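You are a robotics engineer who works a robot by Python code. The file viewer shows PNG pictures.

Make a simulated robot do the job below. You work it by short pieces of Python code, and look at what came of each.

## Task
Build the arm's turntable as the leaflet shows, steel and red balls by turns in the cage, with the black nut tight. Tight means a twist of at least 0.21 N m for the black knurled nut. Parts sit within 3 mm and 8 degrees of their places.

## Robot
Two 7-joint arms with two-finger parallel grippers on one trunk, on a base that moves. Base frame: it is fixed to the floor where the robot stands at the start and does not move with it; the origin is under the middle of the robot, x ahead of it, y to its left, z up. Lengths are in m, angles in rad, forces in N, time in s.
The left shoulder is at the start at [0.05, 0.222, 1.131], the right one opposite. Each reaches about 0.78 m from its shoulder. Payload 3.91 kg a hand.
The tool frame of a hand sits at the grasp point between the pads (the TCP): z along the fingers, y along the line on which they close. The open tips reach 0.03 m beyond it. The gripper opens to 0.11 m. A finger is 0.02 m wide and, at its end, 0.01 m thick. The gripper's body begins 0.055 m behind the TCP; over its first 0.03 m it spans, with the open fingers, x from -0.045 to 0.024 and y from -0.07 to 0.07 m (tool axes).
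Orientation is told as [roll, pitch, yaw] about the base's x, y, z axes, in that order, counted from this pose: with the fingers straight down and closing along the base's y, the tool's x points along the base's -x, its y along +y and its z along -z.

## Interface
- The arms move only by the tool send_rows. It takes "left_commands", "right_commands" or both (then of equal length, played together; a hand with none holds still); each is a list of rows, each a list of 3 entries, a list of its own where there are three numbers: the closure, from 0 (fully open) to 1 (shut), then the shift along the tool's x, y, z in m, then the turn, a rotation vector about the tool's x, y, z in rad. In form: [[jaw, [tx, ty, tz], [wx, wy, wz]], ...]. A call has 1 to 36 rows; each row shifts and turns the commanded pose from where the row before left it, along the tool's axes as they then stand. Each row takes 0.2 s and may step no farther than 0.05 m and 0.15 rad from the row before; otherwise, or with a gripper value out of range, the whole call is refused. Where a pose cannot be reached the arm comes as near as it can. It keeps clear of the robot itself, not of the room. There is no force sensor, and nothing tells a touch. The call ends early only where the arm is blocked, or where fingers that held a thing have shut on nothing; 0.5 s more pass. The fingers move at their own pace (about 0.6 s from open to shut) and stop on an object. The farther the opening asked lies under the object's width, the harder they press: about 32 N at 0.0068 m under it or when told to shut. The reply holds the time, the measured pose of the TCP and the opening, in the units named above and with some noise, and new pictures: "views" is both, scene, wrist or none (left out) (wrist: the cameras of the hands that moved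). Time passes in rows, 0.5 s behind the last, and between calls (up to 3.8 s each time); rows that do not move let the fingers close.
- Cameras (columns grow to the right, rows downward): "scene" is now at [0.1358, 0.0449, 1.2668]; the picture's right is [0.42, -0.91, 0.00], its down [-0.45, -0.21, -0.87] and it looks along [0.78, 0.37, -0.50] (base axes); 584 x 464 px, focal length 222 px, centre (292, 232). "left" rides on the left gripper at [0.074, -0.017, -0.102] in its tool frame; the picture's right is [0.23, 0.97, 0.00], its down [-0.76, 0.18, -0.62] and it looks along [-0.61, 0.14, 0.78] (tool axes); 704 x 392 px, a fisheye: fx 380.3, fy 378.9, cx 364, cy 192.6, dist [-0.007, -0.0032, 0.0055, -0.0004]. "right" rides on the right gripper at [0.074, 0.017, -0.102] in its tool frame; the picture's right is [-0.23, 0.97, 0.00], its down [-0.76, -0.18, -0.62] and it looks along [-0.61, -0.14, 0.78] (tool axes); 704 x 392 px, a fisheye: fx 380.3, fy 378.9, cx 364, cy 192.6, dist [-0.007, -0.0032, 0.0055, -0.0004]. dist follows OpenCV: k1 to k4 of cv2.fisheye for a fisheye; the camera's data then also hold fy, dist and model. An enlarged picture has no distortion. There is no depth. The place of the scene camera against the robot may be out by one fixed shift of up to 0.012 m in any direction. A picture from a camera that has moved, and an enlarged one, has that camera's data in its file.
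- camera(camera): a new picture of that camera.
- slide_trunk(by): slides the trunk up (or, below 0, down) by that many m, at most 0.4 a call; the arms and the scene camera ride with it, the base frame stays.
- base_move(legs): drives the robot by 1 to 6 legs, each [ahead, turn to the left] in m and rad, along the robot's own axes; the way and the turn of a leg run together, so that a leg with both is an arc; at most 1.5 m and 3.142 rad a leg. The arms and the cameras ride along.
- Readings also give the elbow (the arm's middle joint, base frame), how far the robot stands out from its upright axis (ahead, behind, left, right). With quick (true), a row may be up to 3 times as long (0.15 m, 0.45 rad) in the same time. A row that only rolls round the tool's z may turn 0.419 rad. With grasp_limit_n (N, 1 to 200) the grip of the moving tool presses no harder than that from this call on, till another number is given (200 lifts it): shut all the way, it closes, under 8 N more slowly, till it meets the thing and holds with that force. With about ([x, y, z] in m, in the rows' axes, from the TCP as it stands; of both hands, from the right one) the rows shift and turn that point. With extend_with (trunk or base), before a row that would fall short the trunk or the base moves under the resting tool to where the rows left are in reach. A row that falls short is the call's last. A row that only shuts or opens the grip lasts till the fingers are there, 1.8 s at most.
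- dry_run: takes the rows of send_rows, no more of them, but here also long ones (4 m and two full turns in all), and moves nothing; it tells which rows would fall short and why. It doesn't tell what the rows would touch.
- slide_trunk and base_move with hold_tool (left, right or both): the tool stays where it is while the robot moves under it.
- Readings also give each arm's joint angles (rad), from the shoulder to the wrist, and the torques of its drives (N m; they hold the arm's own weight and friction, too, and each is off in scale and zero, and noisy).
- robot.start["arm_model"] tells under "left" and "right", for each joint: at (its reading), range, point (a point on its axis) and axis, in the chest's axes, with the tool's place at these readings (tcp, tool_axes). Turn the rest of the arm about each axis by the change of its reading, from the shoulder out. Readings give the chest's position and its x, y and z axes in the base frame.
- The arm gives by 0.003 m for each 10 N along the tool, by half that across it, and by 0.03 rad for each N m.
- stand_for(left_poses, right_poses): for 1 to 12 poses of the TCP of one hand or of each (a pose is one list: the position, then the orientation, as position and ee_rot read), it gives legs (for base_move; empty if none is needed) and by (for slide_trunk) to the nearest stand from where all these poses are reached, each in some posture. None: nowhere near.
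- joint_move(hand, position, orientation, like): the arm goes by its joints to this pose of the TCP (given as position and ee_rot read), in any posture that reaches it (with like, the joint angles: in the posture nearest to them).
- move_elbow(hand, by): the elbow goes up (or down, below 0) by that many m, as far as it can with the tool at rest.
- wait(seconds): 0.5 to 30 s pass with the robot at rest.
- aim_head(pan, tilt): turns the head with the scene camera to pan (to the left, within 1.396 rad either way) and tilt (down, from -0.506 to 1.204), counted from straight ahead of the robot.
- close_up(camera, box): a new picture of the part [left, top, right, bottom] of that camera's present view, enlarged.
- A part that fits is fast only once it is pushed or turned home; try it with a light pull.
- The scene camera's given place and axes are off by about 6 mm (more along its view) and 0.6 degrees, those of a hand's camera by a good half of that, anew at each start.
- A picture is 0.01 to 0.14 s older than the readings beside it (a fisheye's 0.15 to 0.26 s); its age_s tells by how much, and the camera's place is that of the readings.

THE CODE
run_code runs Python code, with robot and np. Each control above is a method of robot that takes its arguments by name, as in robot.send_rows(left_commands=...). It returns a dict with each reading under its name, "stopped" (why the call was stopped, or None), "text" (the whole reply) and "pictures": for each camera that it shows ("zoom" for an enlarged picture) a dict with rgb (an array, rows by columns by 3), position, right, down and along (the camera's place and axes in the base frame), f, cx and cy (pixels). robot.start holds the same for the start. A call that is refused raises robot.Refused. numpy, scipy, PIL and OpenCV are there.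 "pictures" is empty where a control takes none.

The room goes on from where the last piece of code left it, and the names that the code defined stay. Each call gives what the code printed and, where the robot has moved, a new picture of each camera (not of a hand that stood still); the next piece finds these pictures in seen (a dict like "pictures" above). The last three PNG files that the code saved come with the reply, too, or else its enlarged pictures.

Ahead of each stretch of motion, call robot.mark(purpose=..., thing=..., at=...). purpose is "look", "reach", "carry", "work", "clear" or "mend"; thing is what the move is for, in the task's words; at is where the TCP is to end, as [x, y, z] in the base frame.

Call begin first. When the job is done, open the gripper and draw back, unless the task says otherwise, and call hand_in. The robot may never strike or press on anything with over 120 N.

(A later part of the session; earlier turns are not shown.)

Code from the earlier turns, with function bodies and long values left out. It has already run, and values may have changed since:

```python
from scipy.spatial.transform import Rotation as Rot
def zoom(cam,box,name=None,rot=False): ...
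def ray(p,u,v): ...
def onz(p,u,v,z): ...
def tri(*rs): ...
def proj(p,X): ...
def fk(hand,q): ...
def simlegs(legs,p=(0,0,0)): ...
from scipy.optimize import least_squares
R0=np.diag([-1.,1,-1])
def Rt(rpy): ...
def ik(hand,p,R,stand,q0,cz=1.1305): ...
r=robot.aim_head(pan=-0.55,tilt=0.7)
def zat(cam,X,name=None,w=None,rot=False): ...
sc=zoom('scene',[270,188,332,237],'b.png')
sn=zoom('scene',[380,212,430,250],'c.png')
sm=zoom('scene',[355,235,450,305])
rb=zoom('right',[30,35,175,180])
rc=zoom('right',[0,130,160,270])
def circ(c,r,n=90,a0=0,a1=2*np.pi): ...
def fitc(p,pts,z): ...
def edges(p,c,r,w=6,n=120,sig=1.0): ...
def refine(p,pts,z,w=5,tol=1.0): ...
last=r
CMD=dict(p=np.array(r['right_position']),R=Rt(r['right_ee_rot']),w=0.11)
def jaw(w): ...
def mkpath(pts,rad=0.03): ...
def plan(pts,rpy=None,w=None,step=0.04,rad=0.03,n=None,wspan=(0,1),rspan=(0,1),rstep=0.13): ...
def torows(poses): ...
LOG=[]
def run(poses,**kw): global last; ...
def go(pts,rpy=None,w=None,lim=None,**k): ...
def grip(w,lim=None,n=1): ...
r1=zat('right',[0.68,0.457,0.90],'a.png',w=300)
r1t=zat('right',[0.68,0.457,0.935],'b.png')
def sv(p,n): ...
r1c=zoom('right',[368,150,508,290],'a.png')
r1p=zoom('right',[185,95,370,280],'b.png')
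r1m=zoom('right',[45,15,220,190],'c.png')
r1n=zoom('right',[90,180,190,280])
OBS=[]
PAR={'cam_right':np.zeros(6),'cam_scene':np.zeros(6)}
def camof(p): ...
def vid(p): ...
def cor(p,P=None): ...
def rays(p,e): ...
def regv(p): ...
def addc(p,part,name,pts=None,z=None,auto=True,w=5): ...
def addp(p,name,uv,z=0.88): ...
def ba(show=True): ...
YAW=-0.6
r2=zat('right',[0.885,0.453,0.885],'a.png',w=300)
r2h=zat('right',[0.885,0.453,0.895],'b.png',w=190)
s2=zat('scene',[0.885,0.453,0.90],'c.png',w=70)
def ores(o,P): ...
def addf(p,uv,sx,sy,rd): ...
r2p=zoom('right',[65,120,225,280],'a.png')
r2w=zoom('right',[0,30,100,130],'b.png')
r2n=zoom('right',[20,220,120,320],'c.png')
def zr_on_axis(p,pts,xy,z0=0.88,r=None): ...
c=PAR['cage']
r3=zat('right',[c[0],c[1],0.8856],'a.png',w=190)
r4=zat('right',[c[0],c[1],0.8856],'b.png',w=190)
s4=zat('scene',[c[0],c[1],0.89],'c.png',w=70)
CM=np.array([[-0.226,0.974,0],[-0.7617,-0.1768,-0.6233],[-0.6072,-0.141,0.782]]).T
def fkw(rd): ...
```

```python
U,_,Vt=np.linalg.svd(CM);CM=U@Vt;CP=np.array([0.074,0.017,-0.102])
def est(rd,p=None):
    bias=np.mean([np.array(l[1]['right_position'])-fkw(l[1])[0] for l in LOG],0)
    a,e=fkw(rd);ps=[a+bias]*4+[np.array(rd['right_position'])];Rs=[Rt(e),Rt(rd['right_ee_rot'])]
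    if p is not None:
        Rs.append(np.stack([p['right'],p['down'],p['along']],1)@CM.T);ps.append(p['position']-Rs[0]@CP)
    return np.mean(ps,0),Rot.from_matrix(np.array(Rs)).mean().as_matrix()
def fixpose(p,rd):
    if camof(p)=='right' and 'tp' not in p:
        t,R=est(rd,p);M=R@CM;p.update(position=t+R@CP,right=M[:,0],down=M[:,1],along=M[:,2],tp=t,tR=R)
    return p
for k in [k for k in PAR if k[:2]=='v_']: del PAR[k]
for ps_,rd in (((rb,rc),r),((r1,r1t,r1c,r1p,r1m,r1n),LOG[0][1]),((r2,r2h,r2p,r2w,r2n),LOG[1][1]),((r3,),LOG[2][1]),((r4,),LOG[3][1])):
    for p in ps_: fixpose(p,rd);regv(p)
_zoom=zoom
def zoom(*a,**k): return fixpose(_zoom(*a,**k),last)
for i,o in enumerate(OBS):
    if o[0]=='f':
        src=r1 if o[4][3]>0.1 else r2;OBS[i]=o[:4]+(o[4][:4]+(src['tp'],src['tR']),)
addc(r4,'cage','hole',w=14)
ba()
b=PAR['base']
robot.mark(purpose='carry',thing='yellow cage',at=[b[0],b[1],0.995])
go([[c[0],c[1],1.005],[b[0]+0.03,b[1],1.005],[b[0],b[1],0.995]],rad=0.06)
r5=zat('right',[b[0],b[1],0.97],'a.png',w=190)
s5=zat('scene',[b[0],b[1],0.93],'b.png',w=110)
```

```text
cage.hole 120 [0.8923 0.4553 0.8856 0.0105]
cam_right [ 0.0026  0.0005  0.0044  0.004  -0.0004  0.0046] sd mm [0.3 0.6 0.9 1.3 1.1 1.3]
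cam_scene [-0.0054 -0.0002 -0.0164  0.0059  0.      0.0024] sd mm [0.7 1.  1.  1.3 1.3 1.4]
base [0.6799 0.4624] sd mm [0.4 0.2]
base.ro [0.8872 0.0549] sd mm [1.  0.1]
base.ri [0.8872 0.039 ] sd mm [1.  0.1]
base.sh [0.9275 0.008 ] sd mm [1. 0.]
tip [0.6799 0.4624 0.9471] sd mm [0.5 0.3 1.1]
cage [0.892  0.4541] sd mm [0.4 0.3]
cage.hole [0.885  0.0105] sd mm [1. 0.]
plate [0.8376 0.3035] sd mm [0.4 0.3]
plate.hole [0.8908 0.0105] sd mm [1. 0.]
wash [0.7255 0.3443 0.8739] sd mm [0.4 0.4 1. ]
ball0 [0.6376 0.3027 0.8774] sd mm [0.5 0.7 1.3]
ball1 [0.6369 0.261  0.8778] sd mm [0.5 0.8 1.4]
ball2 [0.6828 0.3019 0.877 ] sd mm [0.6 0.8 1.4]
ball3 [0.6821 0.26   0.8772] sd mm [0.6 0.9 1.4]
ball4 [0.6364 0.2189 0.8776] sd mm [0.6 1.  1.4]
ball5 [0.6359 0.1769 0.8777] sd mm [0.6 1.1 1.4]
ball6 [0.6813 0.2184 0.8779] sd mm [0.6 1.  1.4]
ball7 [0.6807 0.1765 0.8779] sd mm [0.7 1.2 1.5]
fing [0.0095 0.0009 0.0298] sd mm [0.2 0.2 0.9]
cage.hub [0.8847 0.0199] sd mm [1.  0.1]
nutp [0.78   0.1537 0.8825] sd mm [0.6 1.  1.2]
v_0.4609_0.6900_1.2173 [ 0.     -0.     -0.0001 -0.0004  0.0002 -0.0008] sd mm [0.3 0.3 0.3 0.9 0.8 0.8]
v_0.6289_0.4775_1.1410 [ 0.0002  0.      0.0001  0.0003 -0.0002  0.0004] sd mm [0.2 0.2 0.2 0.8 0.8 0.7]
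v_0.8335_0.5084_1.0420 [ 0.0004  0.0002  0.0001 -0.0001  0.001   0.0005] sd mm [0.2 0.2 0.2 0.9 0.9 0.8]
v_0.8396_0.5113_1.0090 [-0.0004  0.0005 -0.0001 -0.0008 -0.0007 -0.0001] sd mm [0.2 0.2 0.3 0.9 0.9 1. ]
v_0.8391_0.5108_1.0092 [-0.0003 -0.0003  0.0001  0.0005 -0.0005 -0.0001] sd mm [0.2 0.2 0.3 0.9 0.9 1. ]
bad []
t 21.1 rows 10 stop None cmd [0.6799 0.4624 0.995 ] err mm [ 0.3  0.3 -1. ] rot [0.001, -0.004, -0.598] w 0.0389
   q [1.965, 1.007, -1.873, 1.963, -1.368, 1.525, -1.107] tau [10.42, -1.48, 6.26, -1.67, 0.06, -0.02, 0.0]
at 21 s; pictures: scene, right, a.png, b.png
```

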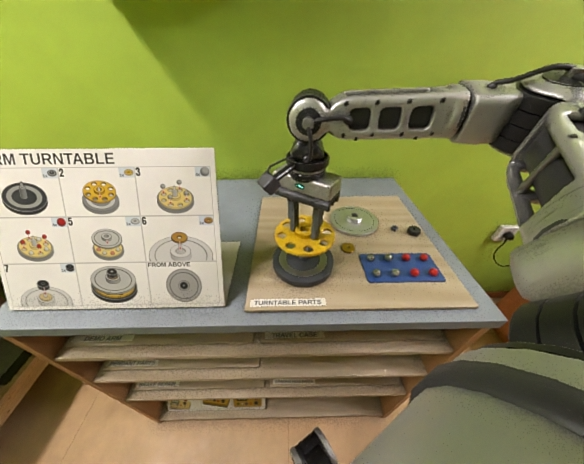

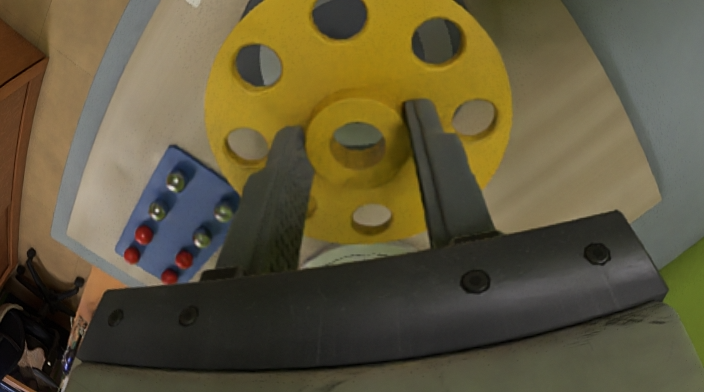

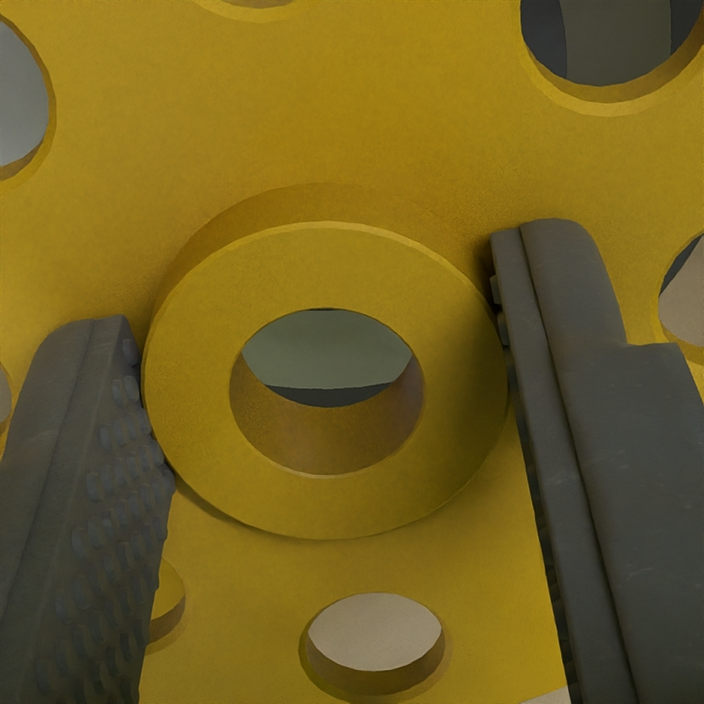

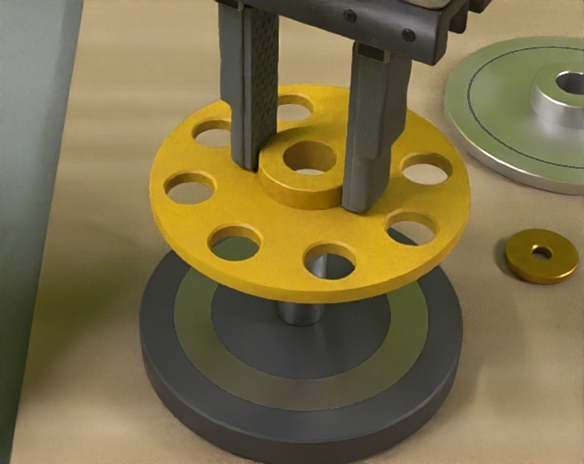

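```python
def byrad(p,init,rad,w=10):
    q=cor(p);z=init[2] if np.ndim(init)==1 else None
    c,e=refine(q,init,z,w=w);o=q['position'];return o+(c[:3]-o)*rad/c[3],len(e)
h,n=byrad(r5,fitc(cor(r5),[(230,393),(326,309),(424,388),(326,476)],0.972),0.0105);off=h-r5['tp'];print(h,n,off,r5['tp'])
print(refine(cor(s5),[(282,158),(309,140),(337,158),(310,176)],h[2])[0])
t=b-off[:2]
robot.mark(purpose='carry',thing='yellow cage',at=[t[0],t[1],0.968])
go([[t[0],t[1],0.968]],step=0.012)
r6=zat('right',[b[0],b[1],0.945],'a.png',w=130)
s6=zat('scene',[b[0],b[1],0.94],'b.png',w=60)
print(r6['tp']+off)
```

```text
[0.6807 0.4618 0.9721] 115 [ 0.0008 -0.0005 -0.0217] [0.6799 0.4623 0.9937]
[0.6798 0.4614 0.9721 0.0103]
t 22.1 rows 4 stop None cmd [0.679 0.463 0.968] err mm [-1.2  1.7 -1. ] rot [0.001, -0.002, -0.6] w 0.0389
   q [1.908, 1.005, -1.894, 1.977, -1.422, 1.47, -1.091] tau [10.93, -1.58, 6.24, -0.78, -0.06, -0.02, 0.08]
[0.6792 0.4635 0.945 ]
at 22 s; pictures: scene, right, a.png, b.png
```

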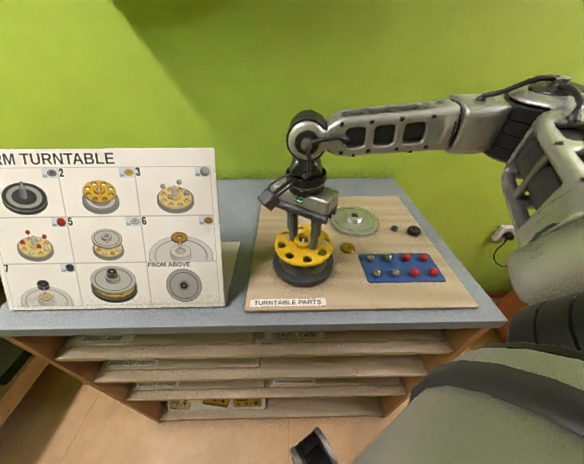

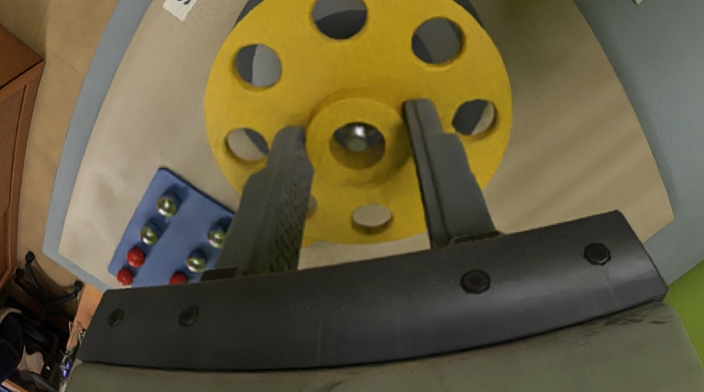

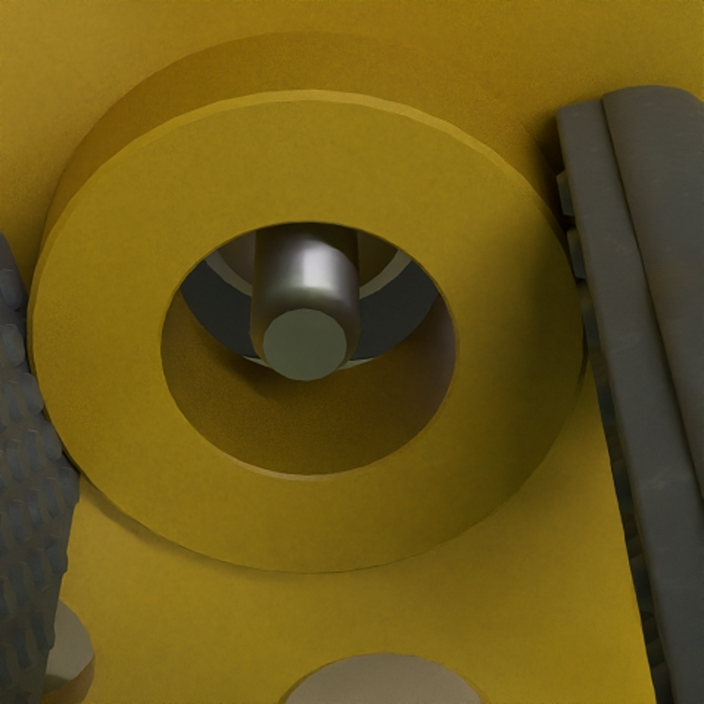

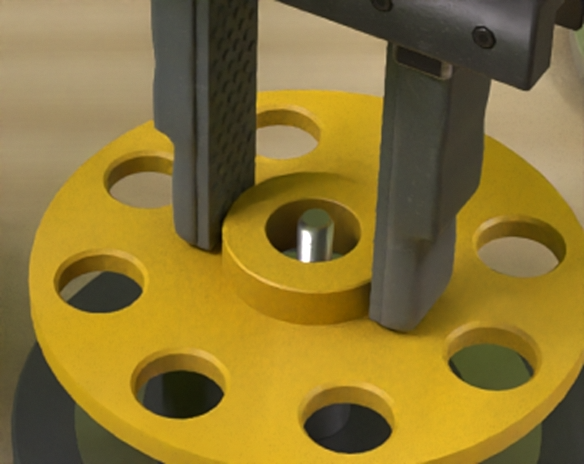

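```python
def cray(p,pts,z):
    q=cor(p);c=refine(q,pts,z)[0];d=c[:3]-q['position'];return q['position'],d/np.linalg.norm(d)
H=tri(cray(r6,[(161,352),(308,222),(456,345),(308,478)],0.945),cray(s6,[(266,231),(314,198),(362,231),(314,263)],0.945))
T=tri(ray(cor(r6),305,344),ray(cor(s6),316,216))
print(H,T,T[0]-H[0])
```

```text
(array([0.6796, 0.4629, 0.944 ]), [4.112325061674671e-05, 4.112325061680264e-05]) (array([0.6783, 0.4636, 0.9479]), [0.0015906732730884582, 0.0015906732730884777]) [-0.0014  0.0007  0.0039]
at 22 s; pictures: none, as the robot has not moved
```

```python
print(proj(cor(s6),PAR['tip']),proj(cor(r6),PAR['tip']))
print({k:v for k,v in s6.items() if k!='rgb'})
r6b=zat('right',[b[0],b[1],0.945],'a.png',w=80)
s6b=zat('scene',[b[0],b[1],0.945],'b.png',w=24)
print(proj(cor(s6b),PAR['tip']),proj(cor(r6b),PAR['tip']))
```

```text
[[314.7387 218.4503]] [[306.1978 383.2933]]
{'position': array([0.3395, 0.4928, 1.2491]), 'right': array([-0.0311, -0.9995,  0.0001]), 'down': array([-0.6453,  0.02  , -0.7637]), 'along': array([ 0.7633, -0.0238, -0.6456]), 'f': 2158.0, 'cx': 199.6, 'cy': 157.6, 'age_s': 0.045}
[[327.7812 238.4872]] [[291.8202 385.9925]]
at 22 s; pictures: a.png, b.png
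```

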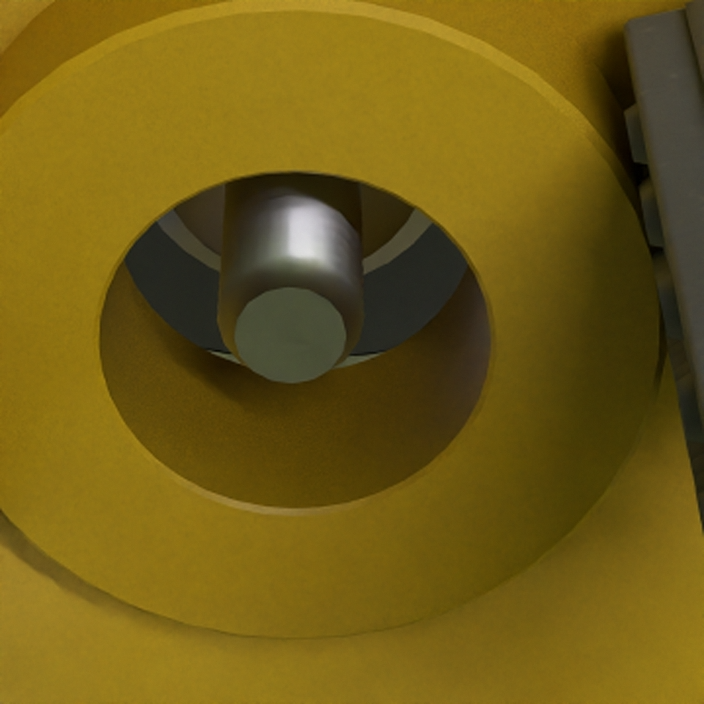

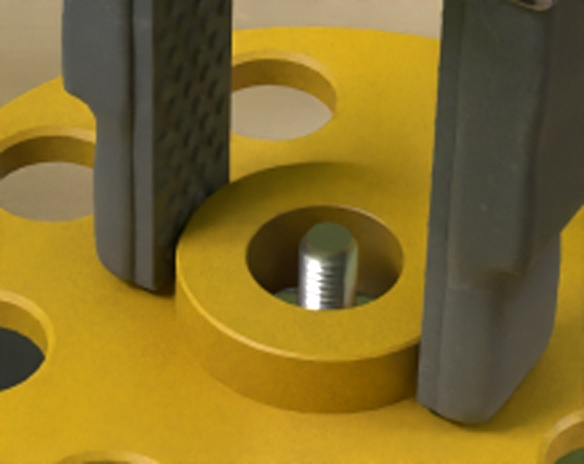

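```python
print(r6['age_s'],r6b['age_s'])
last=robot.wait(seconds=0.5);print(last['t'],last['right_position'],last['right_ee_rot'],last['right_joint angles'],fkw(last),last['right_joint torques'])
r6b=zat('right',[b[0],b[1],0.945],'a.png',w=80)
s6b=zat('scene',[b[0],b[1],0.945],'b.png',w=24)
print(proj(cor(s6b),PAR['tip']),proj(cor(r6b),PAR['tip']))
r6m=zoom('right',[100,150,250,300],'c.png')
print([proj(cor(r6m),PAR['ball%d'%i])[0].round() for i in range(8)])
```

```text
0.189 0.189
22.6 [0.6777, 0.4647, 0.9674] [0.001, -0.002, -0.598] [1.909, 1.005, -1.894, 1.977, -1.421, 1.471, -1.091] (array([0.6776, 0.464 , 0.967 ]), array([-0.0013, -0.0022, -0.597 ])) [11.29, -1.09, 6.29, -1.14, 0.0, 0.04, 0.05]
[[328.8093 238.4642]] [[293.9224 385.2208]]
[array([379., 275.]), array([294., 384.]), array([586., 383.]), array([493., 477.]), array([221., 478.]), array([156., 561.]), array([410., 561.]), array([338., 634.])]
at 23 s; pictures: scene, a.png, b.png, c.png
```

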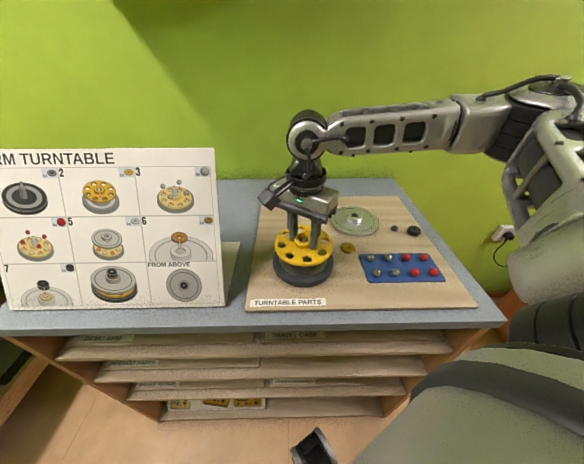

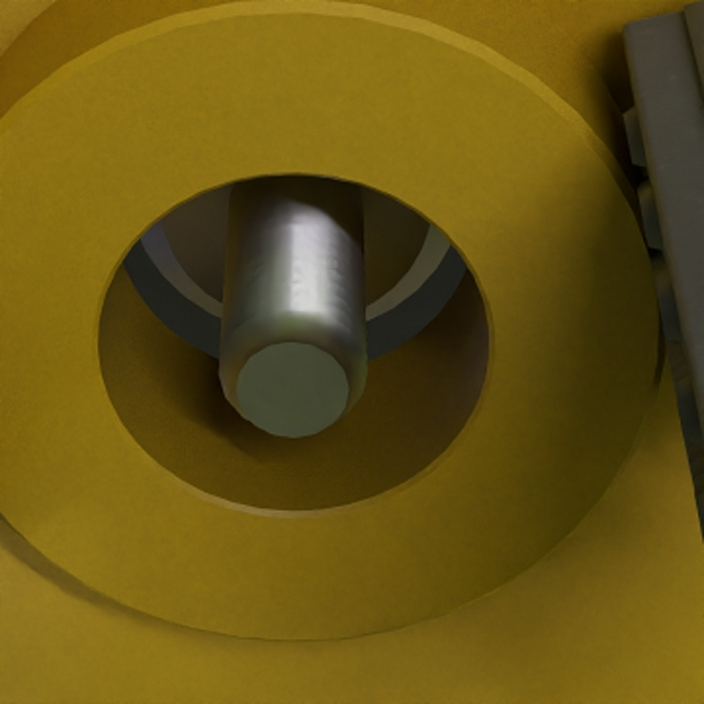

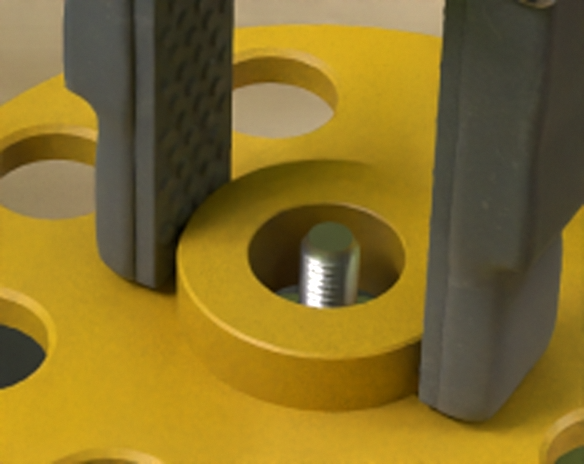

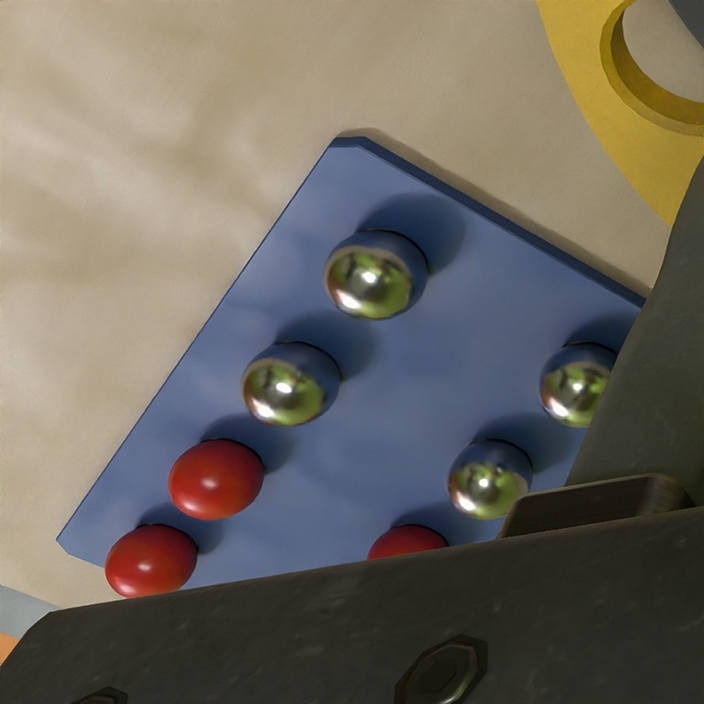

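```python
H=tri(cray(r6b,[(99,348),(294,173),(489,340),(294,515)],0.945),cray(s6b,[(248,255),(327,203),(406,255),(327,307)],0.945))
T=tri(ray(cor(r6b),293,389),ray(cor(s6b),330,238))
d=T[0]-H[0];print(H,T,d)
addp(r6b,'tip',(293,389));addc(r6b,'base','top',[(237,389),(293,342),(348,389),(293,437)],0.947)
for i,uv in {0:(376,274),1:(291,384),3:(490,479),4:(216,479),5:(151,561)}.items(): addp(r6m,'ball%d'%i,uv)
ba(('cam','base','ball','v_'))
def settle():
    global last
    last=robot.wait(seconds=0.5)
assert np.linalg.norm(d[:2])<0.002
t=CMD['p'][:2]+d[:2]
robot.mark(purpose='carry',thing='yellow cage',at=[t[0],t[1],0.93])
go([[t[0],t[1],0.966],[t[0],t[1],0.931]],step=0.008)
settle()
r7=zat('right',[b[0],b[1],0.91],'a.png',w=300)
s7=zat('scene',[b[0],b[1],0.905],'b.png',w=80)
print(r7['tp'],last['right_joint torques'])
```

```text
(array([0.6795, 0.4628, 0.9445]), [6.650929787977518e-05, 6.650929787983229e-05]) (array([0.68  , 0.4622, 0.947 ]), [1.7373868274437403e-05, 1.737386827425908e-05]) [ 0.0005 -0.0005  0.0026]
base.top 115 [0.68   0.4621 0.947  0.003 ]
cam_right [ 0.0025  0.0005  0.0044  0.0041 -0.0001  0.0045] sd mm [0.2 0.6 0.8 1.1 1.  1.2]
cam_scene [-0.0055 -0.0003 -0.0164  0.0056  0.0001  0.0026] sd mm [0.7 1.  1.  1.3 1.3 1.3]
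base [0.6798 0.4625] sd mm [0.3 0.2]
base.ro [0.8872 0.0549] sd mm [1.  0.1]
base.ri [0.8873 0.039 ] sd mm [1.  0.1]
base.sh [0.9275 0.008 ] sd mm [1. 0.]
ball0 [0.6374 0.3028 0.8775] sd mm [0.4 0.7 1.2]
ball1 [0.6368 0.2611 0.8779] sd mm [0.5 0.8 1.2]
ball2 [0.6828 0.3019 0.877 ] sd mm [0.6 0.8 1.4]
ball3 [0.682  0.2602 0.8775] sd mm [0.5 0.8 1.3]
ball4 [0.6362 0.2191 0.878 ] sd mm [0.5 0.9 1.2]
ball5 [0.6356 0.1772 0.8779] sd mm [0.5 1.  1.3]
ball6 [0.6812 0.2185 0.8779] sd mm [0.6 1.  1.4]
ball7 [0.6806 0.1765 0.8779] sd mm [0.7 1.2 1.4]
v_0.4609_0.6900_1.2173 [ 0.     -0.     -0.0002 -0.0005  0.     -0.0007] sd mm [0.3 0.3 0.3 0.8 0.7 0.8]
v_0.6289_0.4775_1.1410 [ 0.0003  0.0001  0.0001  0.0004 -0.0006  0.0007] sd mm [0.2 0.2 0.2 0.8 0.7 0.7]
v_0.8335_0.5084_1.0420 [ 0.0004  0.0002  0.0001 -0.0002  0.0009  0.0006] sd mm [0.2 0.2 0.2 0.9 0.9 0.8]
v_0.8396_0.5113_1.0090 [-0.0005  0.0005 -0.0001 -0.0008 -0.0007 -0.0001] sd mm [0.2 0.2 0.3 0.9 0.9 1. ]
v_0.8391_0.5108_1.0092 [-0.0003 -0.0003  0.0001  0.0005 -0.0005 -0.0001] sd mm [0.2 0.2 0.3 0.9 0.9 1. ]
v_0.6264_0.5198_1.0690 [-0.     -0.0001  0.0001  0.0001  0.0008 -0.0005] sd mm [0.2 0.2 0.3 0.9 0.8 0.9]
base.top [0.9475 0.003 ] sd mm [1. 0.]
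bad []
t 24.5 rows 7 stop None cmd [0.6796 0.4624 0.931 ] err mm [-1.7  0.2  0.3] rot [0.001, -0.001, -0.598] w 0.0389
   q [1.831, 1.005, -1.923, 1.977, -1.496, 1.396, -1.086] tau [10.46, -0.82, 5.82, -1.52, -0.35, 0.22, 0.0]
[0.6791 0.4631 0.9307] [10.9, -0.49, 5.72, -1.5, -0.53, 0.17, 0.06]
at 25 s; pictures: scene, right, a.png, b.png
```

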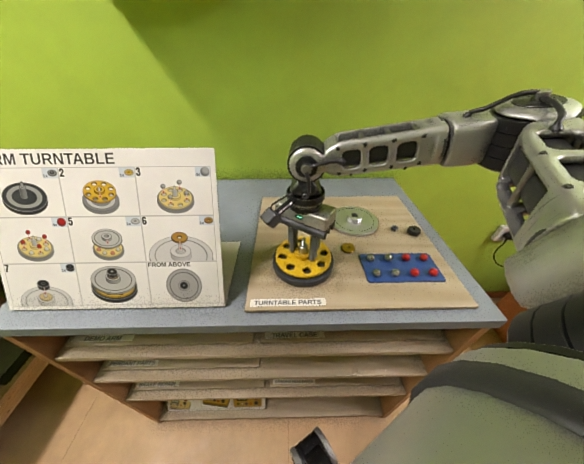

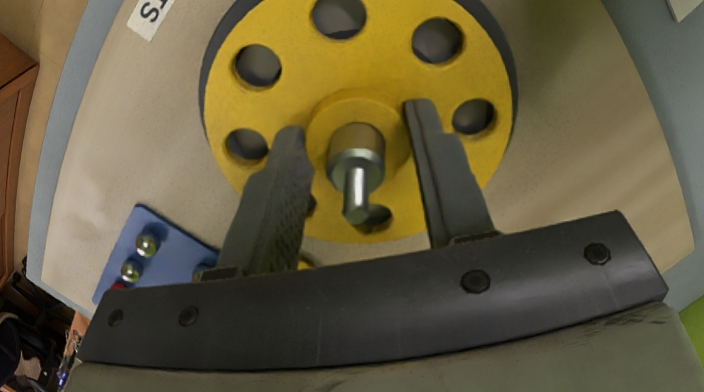

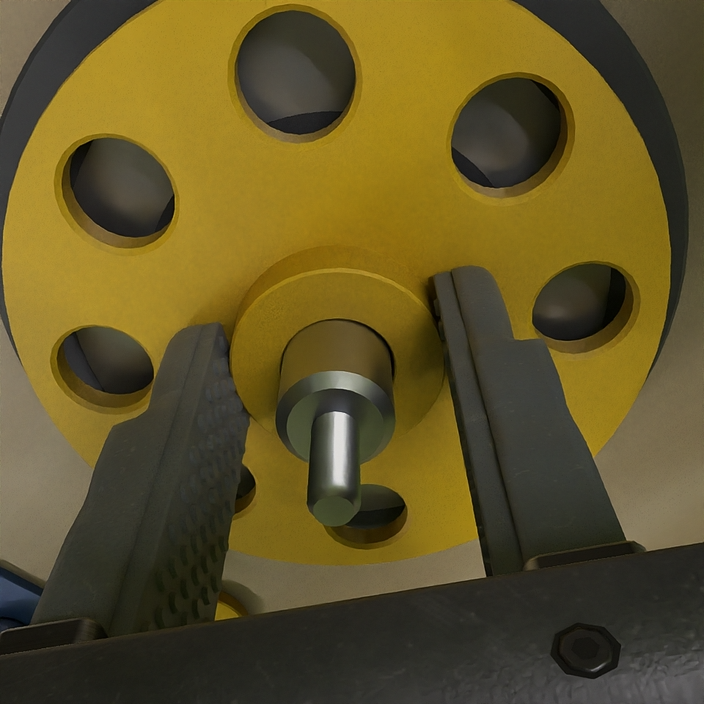

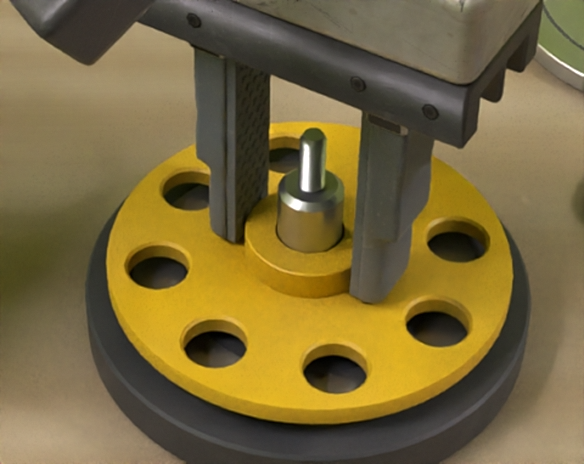

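```python
t=t+np.array([0.0003,0])
robot.mark(purpose='carry',thing='yellow cage',at=[t[0],t[1],0.9245])
go([[t[0],t[1],0.9245]],n=3)
robot.mark(purpose='clear',thing='yellow cage',at=[t[0]-0.012,t[1],0.995])
grip(0.052)
go([[t[0],t[1],0.98],[t[0]-0.02,t[1],0.995]],rad=0.015,step=0.03)
settle()
r8=zat('right',[b[0],b[1],0.89],'a.png',w=270)
s8=zat('scene',[b[0],b[1],0.90],'b.png',w=80)
r8m=zoom('right',[100,130,250,280],'c.png')
print('mat corner',tri(ray(cor(r1m),114,391),ray(cor(r6m),56,540),ray(cor(sm),553,299)),tri(ray(cor(r1m),503,196),ray(cor(r6m),333,146),ray(cor(sm),94,305)))
q=cor(r6m);dd=rays(q,[(168,483),(263,470),(213,520),(217,438),(180,452),(250,506)]);X=PAR['ball4']-q['position'];print(np.linalg.norm(np.cross(dd,X),axis=1))
```

```text
t 25.7 rows 3 stop None cmd [0.6799 0.4624 0.9245] err mm [-1.1  0.7  1.1] rot [0.001, -0.002, -0.598] w 0.0389
   q [1.817, 1.004, -1.927, 1.976, -1.508, 1.384, -1.084] tau [9.34, -0.61, 5.02, -1.45, -0.77, -0.22, 0.04]
t 26.3 rows 1 stop None cmd [0.6799 0.4624 0.9245] err mm [1.  0.4 0.7] rot [0.001, -0.002, -0.6] w 0.0516
   q [1.813, 1.004, -1.929, 1.972, -1.51, 1.382, -1.086] tau [10.39, -0.78, 5.49, -0.02, 0.08, 0.13, 0.1]
t 27.5 rows 4 stop None cmd [0.6599 0.4624 0.995 ] err mm [ 0.3  0.8 -0.2] rot [0.002, -0.004, -0.598] w 0.0516
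   q [1.974, 1.014, -1.868, 2.035, -1.365, 1.524, -1.044] tau [10.12, -1.55, 5.7, -1.5, 0.04, 0.07, 0.05]
mat corner (array([0.6156, 0.1602, 0.8721]), [0.0002344285651862565, 0.00015920904298839081, 0.00035483924007906814]) (array([0.6184, 0.3219, 0.8717]), [0.000239185104979001, 5.939390355391396e-05, 0.00019812612866870454])
[0.0089 0.0088 0.0091 0.0092 0.0095 0.0093]
at 28 s; pictures: scene, right, a.png, b.png, c.png
```

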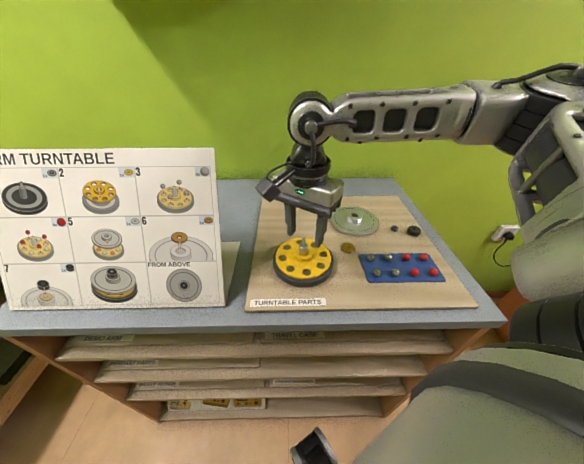

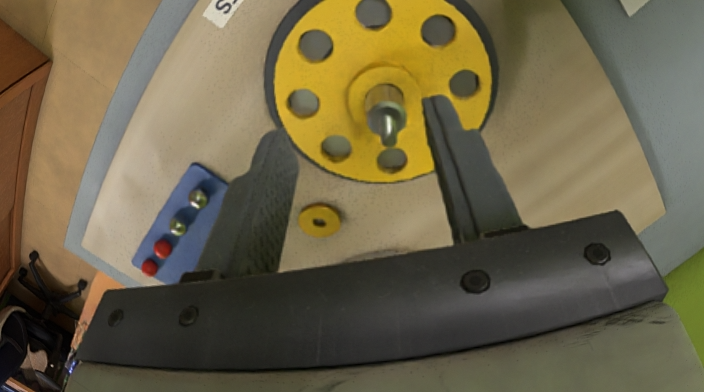

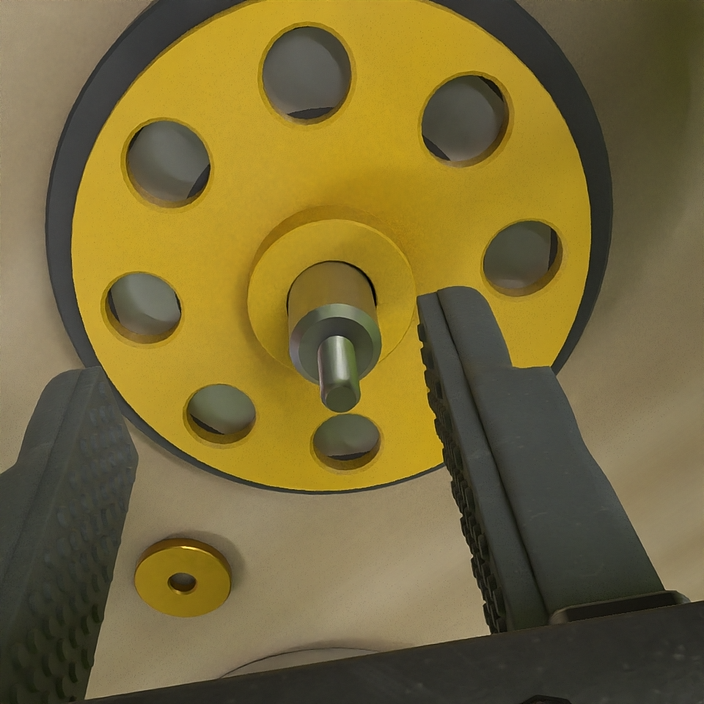

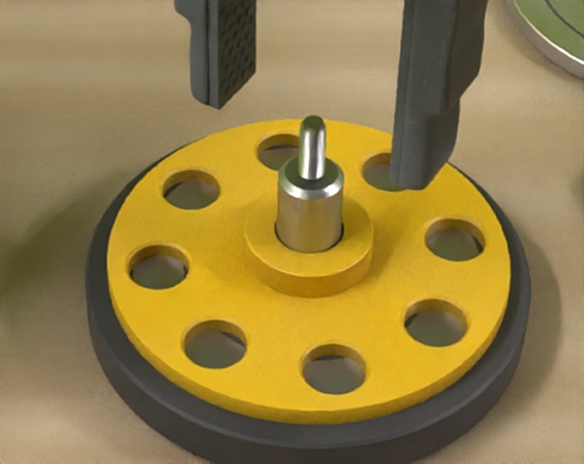

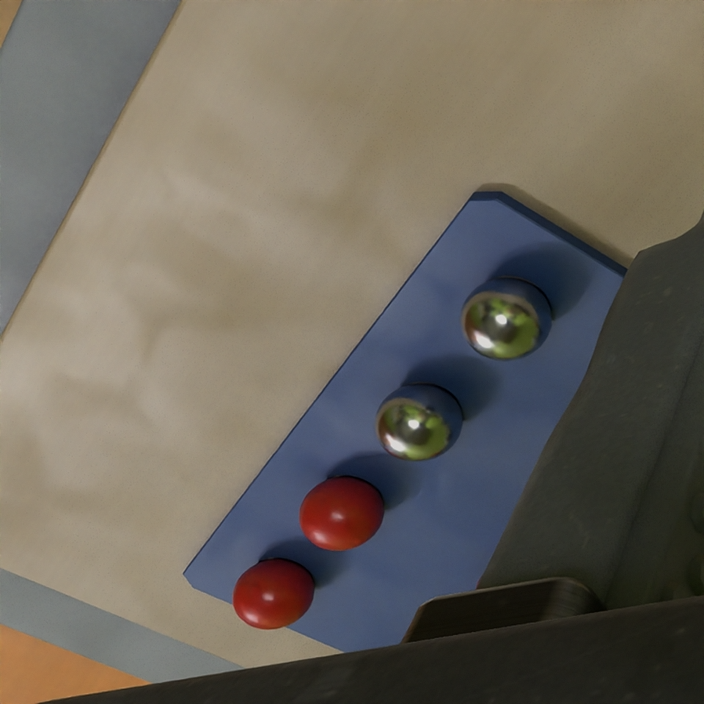

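```python
addp(r8,'tip',(342,399));addp(r8,'wash',(182,583))
for i,uv in {0:(507,318),1:(419,422),4:(342,513),5:(274,594)}.items(): addp(r8m,'ball%d'%i,uv)
ba(('base','ball','wash'));b=PAR['base']
print('cage top',zr_on_axis(r8,[(72,240),(592,220),(330,490),(130,80),(520,50)],b,0.893))
angs=[]
for pts in ([(257,72),(305,21),(356,72),(307,124)],[(419,120),(470,71),(515,117),(462,166)],[(122,160),(163,118),(214,165),(172,208)],[(102,303),(138,270),(184,310),(147,344)],[(482,262),(525,218),(564,255),(520,296)]):
    cc=fitc(cor(r8),pts,0.8932);a=np.degrees(np.arctan2(*(cc[:2]-b)[::-1]));angs.append(a%45);print(cc,np.linalg.norm(cc[:2]-b),a)
A0=np.mean(angs);print(A0)
def pocket(k): a=np.radians(A0+45*k);return b+0.047*np.array([np.cos(a),np.sin(a)])
p=PAR['ball2']
robot.mark(purpose='reach',thing='steel ball',at=[p[0],p[1],0.925])
go([[p[0],p[1],0.985],[p[0],p[1],0.925]],w=0.030,rad=0.05)
settle()
r9=zat('right',p,'a.png',w=200);s9=zat('scene',p,'b.png',w=60)
print(proj(cor(r9),p),proj(cor(s9),p),r9['tp'])
```

```text
base [0.6799 0.4625] sd mm [0.3 0.2]
base.ro [0.8872 0.0549] sd mm [1.  0.1]
base.ri [0.8872 0.039 ] sd mm [1.  0.1]
base.sh [0.9275 0.008 ] sd mm [1. 0.]
wash [0.7255 0.3442 0.8737] sd mm [0.4 0.4 1. ]
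ball0 [0.6374 0.3028 0.8775] sd mm [0.4 0.6 1.2]
ball1 [0.6368 0.2611 0.8779] sd mm [0.4 0.8 1.2]
ball2 [0.6828 0.3019 0.877 ] sd mm [0.6 0.8 1.4]
ball3 [0.682  0.2603 0.8776] sd mm [0.5 0.8 1.2]
ball4 [0.6361 0.2192 0.878 ] sd mm [0.4 0.9 1.2]
ball5 [0.6355 0.1772 0.878 ] sd mm [0.5 1.  1.2]
ball6 [0.6812 0.2185 0.8779] sd mm [0.6 1.  1.4]
ball7 [0.6806 0.1765 0.8779] sd mm [0.7 1.2 1.4]
base.top [0.9475 0.003 ] sd mm [1. 0.]
bad []
cage top [0.8923 0.0634]
[0.6436 0.493  0.8932 0.0102] 0.0473910383670963 139.9430366383725
[0.6757 0.51   0.8932 0.0101] 0.04772527350193141 95.0638164089583
[0.6333 0.4587 0.8932 0.01  ] 0.046746862904774415 -175.3144499549909
[0.6499 0.427  0.8932 0.01  ] 0.04646461263447834 -130.18053573864523
[0.7097 0.499  0.8932 0.0098] 0.04716707559870343 50.7501418232563
5.052401835390194
t 30.0 rows 8 stop None cmd [0.6828 0.3019 0.925 ] err mm [ 0.4  1.5 -1.1] rot [-0.004, -0.005, -0.596] w 0.0313
   q [1.857, 1.562, -1.922, 2.11, -1.606, 1.517, -1.477] tau [6.19, -2.43, 5.63, -0.16, -0.04, 0.0, 0.05]
[[340.004  375.2625]] [[291.3256 235.8881]] [0.6831 0.3028 0.9242]
at 31 s; pictures: scene, right, a.png, b.png
```

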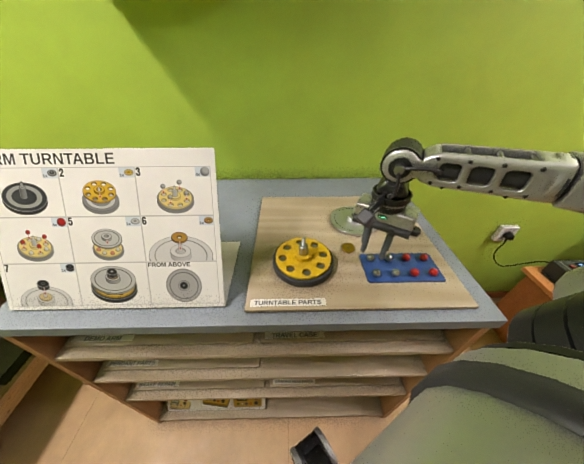

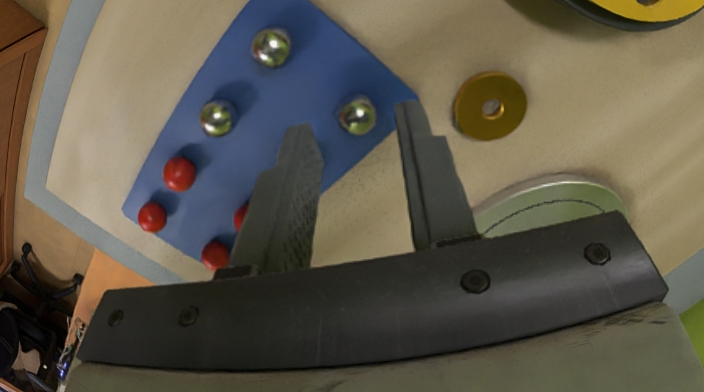

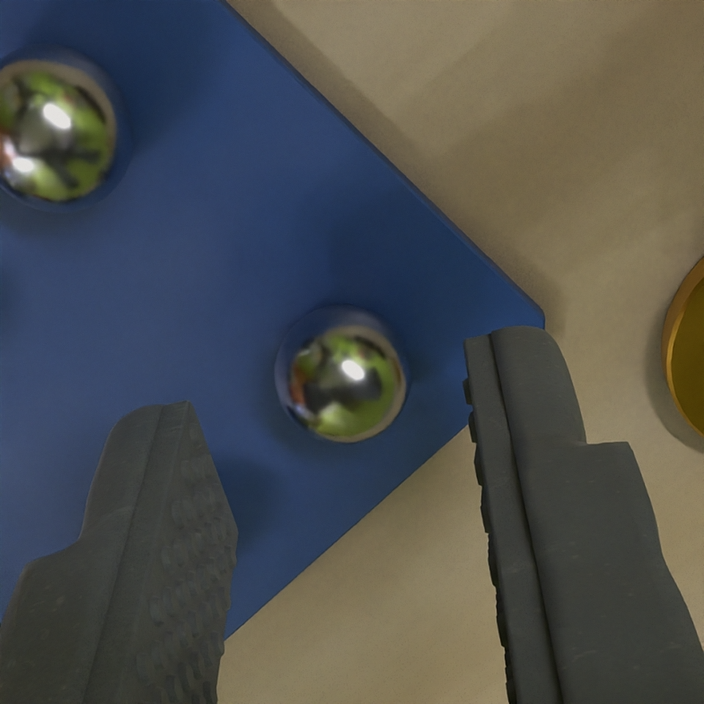

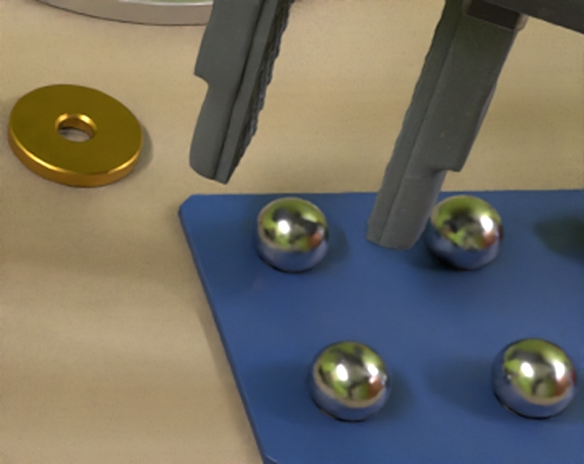

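```python
addp(r9,'ball2',(342,373));addp(s9,'ball2',(292,235))
r9w=zat('right',PAR['wash'],'c.png',w=120)
BI=np.array([0,-0.0008])
def pick_close(p):
    r_=grip(0,lim=15)
    assert 0.0145<r_['right_grip_width']<0.019
robot.mark(purpose='reach',thing='steel ball',at=[p[0],p[1],0.9047])
go([[*(p[:2]+BI),0.9047]],step=0.012)
pick_close(p)
t=pocket(7)+BI+[0.0005,0]
robot.mark(purpose='carry',thing='steel ball',at=[t[0],t[1],0.94])
go([[*CMD['p'][:2],0.962],[*t,0.962],[*t,0.94]],rad=0.025)
settle()
r10=zat('right',[*t,0.9],'a.png',w=200);s10=zat('scene',[*t,0.9],'b.png',w=60)
print(r10['tp'],pocket(7),proj(cor(r10),[*pocket(7),0.8925]),proj(cor(r10),r10['tp']-[0,0,0.026]))
```

```text
t 31.4 rows 2 stop None cmd [0.6828 0.3011 0.9047] err mm [-0.6 -0.2 -0.1] rot [-0.004, -0.005, -0.596] w 0.0313
   q [1.813, 1.559, -1.948, 2.107, -1.642, 1.456, -1.473] tau [5.96, -1.35, 5.45, -0.21, -0.08, -0.02, 0.01]
t 32.6 rows 1 stop None cmd [0.6828 0.3011 0.9047] err mm [-0.4 -0.1  0. ] rot [-0.002, -0.005, -0.598] w 0.0165
   q [1.813, 1.559, -1.948, 2.107, -1.642, 1.456, -1.473] tau [6.18, -2.01, 5.5, 0.02, 0.0, 0.1, 0.03]
t 34.5 rows 7 stop None cmd [0.7164 0.4315 0.94  ] err mm [-0.3  0.3 -1.2] rot [-0.001, -0.002, -0.599] w 0.0165
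   q [1.859, 1.079, -1.934, 1.881, -1.477, 1.429, -1.253] tau [10.43, -0.92, 6.05, -0.89, -0.04, -0.01, 0.0]
[0.7166 0.4313 0.9388] [0.7159 0.4323] [[330.2502 337.6728]] [[327.0286 425.157 ]]
at 35 s; pictures: scene, right, c.png, a.png, b.png
```

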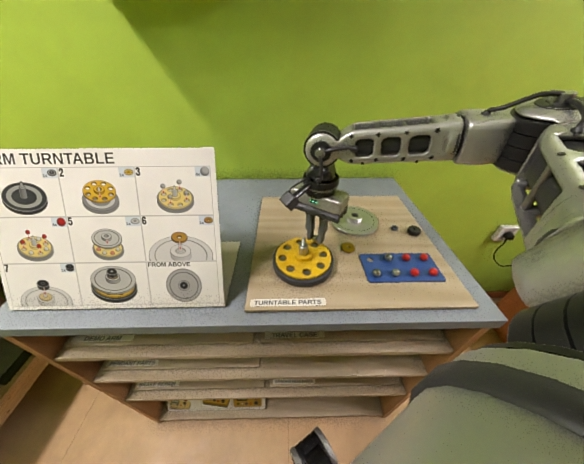

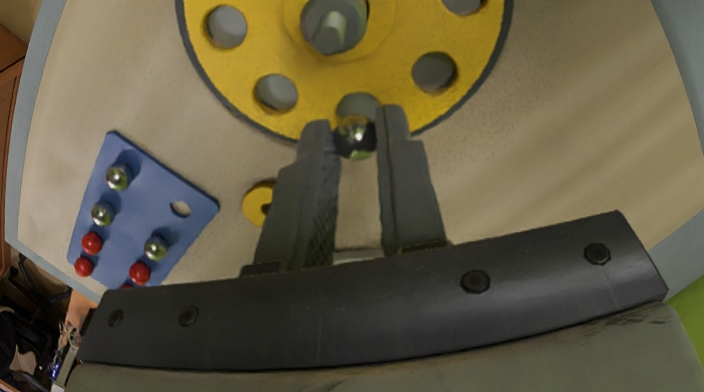

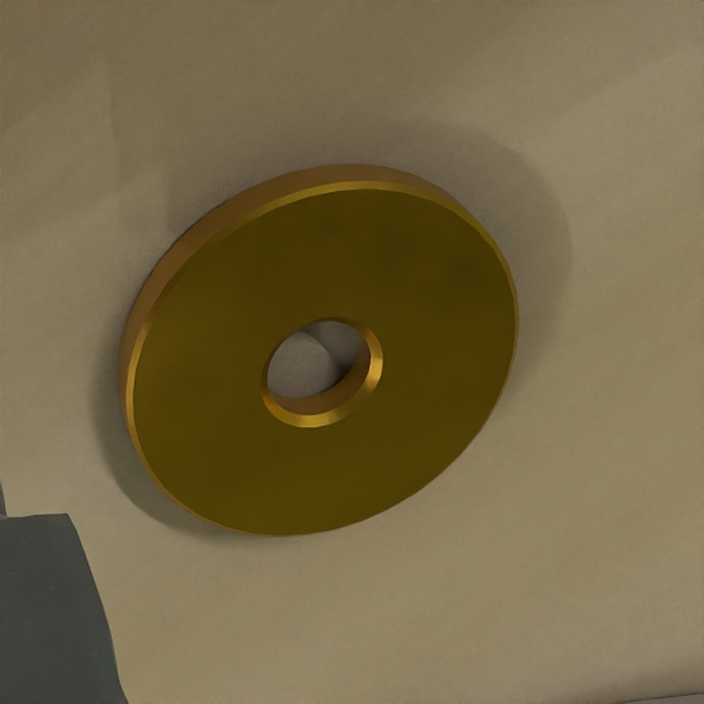

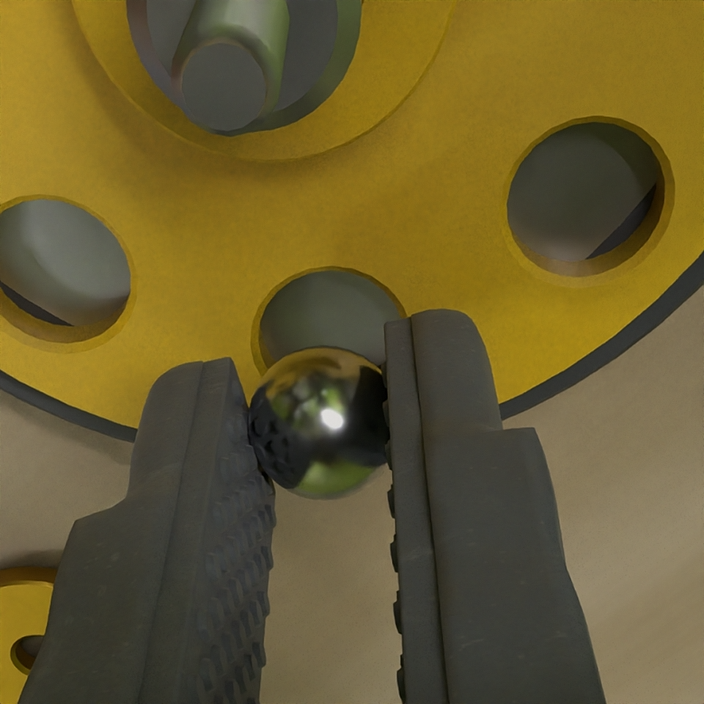

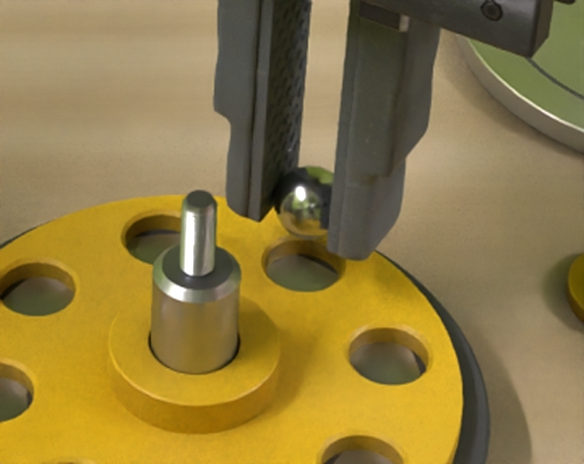

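```python
def travel(to):
    a=CMD['p'][:2];to=np.array(to);s=np.linspace(0,1,50)[:,None];dmin=np.linalg.norm(a+s*(to[:2]-a)-b,axis=1).min()
    if dmin>0.042: return [[*a,0.965],[*to[:2],0.965],to],0.025
    hi=1.0
    za=hi if np.linalg.norm(a-b)<0.08 else 0.985; zb=hi if np.linalg.norm(to[:2]-b)<0.08 else 0.985
    return [[*a,za],[*to[:2],zb],to],0.03
def goto(to,yaw=None,w=None,slow=0.007,**k):
    to=np.array(to,float);pts,rad=travel(to+[0,0,slow])
    ps=plan(pts,None if yaw is None else [0,0,yaw],w,rad=rad,wspan=(0.2,0.7),rspan=(0.12,0.85),**k)
    ps+=[(to+[0,0,slow*0.35],ps[-1][1],ps[-1][2]),(to,ps[-1][1],ps[-1][2])]
    return run(ps)
def release():
    robot.mark(purpose='clear',thing='ball in the cage',at=[float(x) for x in CMD['p']]);grip(0.025)
def fetch(i,k,yaw,name):
    p=PAR['ball%d'%i];to=[*(p[:2]+[0.0002,-0.0004]),0.9047]
    robot.mark(purpose='reach',thing=name,at=to);goto(to,yaw,0.03);pick_close(p)
    to=[*(pocket(k)+[0.0004,-0.0004]),0.9255]
    robot.mark(purpose='carry',thing=name,at=to);goto(to);settle()
    a=zat('right',[*to[:2],0.9],'a.png',w=200);s=zat('scene',[*b,0.9],'b.png',w=80)
    print('tcp',a['tp'],'pocket',pocket(k),'ball px',proj(cor(a),a['tp']-[0,0,0.026]))
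t=pocket(7)+[0.0003,-0.0002]
robot.mark(purpose='carry',thing='steel ball',at=[t[0],t[1],0.9255])
go([[*t,0.9255]],step=0.008);release()
fetch(0,5,YAW,'steel ball')
```

```text
t 35.7 rows 2 stop None cmd [0.7162 0.4321 0.9255] err mm [1.1 1.  1.2] rot [-0.003, -0.002, -0.599] w 0.0165
   q [1.827, 1.075, -1.943, 1.88, -1.499, 1.398, -1.25] tau [10.5, -0.76, 5.97, -0.41, -0.1, -0.05, 0.12]
t 36.9 rows 1 stop None cmd [0.7162 0.4321 0.9255] err mm [0.9 0.7 1.1] rot [-0.001, -0.002, -0.599] w 0.0253
   q [1.827, 1.077, -1.943, 1.881, -1.499, 1.398, -1.25] tau [10.56, -1.36, 6.06, -0.66, -0.01, 0.04, 0.06]
t 39.2 rows 10 stop None cmd [0.6376 0.3024 0.9047] err mm [-0.4  0.3 -2. ] rot [-0.001, -0.002, -0.597] w 0.0279
   q [1.843, 1.649, -1.981, 2.285, -1.679, 1.48, -1.381] tau [4.93, -2.27, 5.07, 0.05, -0.06, -0.01, 0.07]
t 40.3 rows 1 stop None cmd [0.6376 0.3024 0.9047] err mm [-0.2  0.3 -2.1] rot [-0.001, -0.002, -0.599] w 0.0163
   q [1.843, 1.649, -1.981, 2.285, -1.679, 1.48, -1.381] tau [4.76, -2.1, 5.16, 0.25, -0.03, 0.0, 0.05]
t 42.6 rows 9 stop None cmd [0.6501 0.426  0.9255] err mm [-0.2 -0.8 -0.4] rot [-0.001, -0.002, -0.599] w 0.0163
   q [1.862, 1.152, -1.965, 2.154, -1.543, 1.401, -1.049] tau [8.92, -1.18, 5.6, -0.44, -0.02, 0.01, 0.04]
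tcp [0.6496 0.4261 0.9254] pocket [0.6497 0.4264] ball px [[316.3739 356.6764]]
at 43 s; pictures: scene, right, a.png, b.png
```

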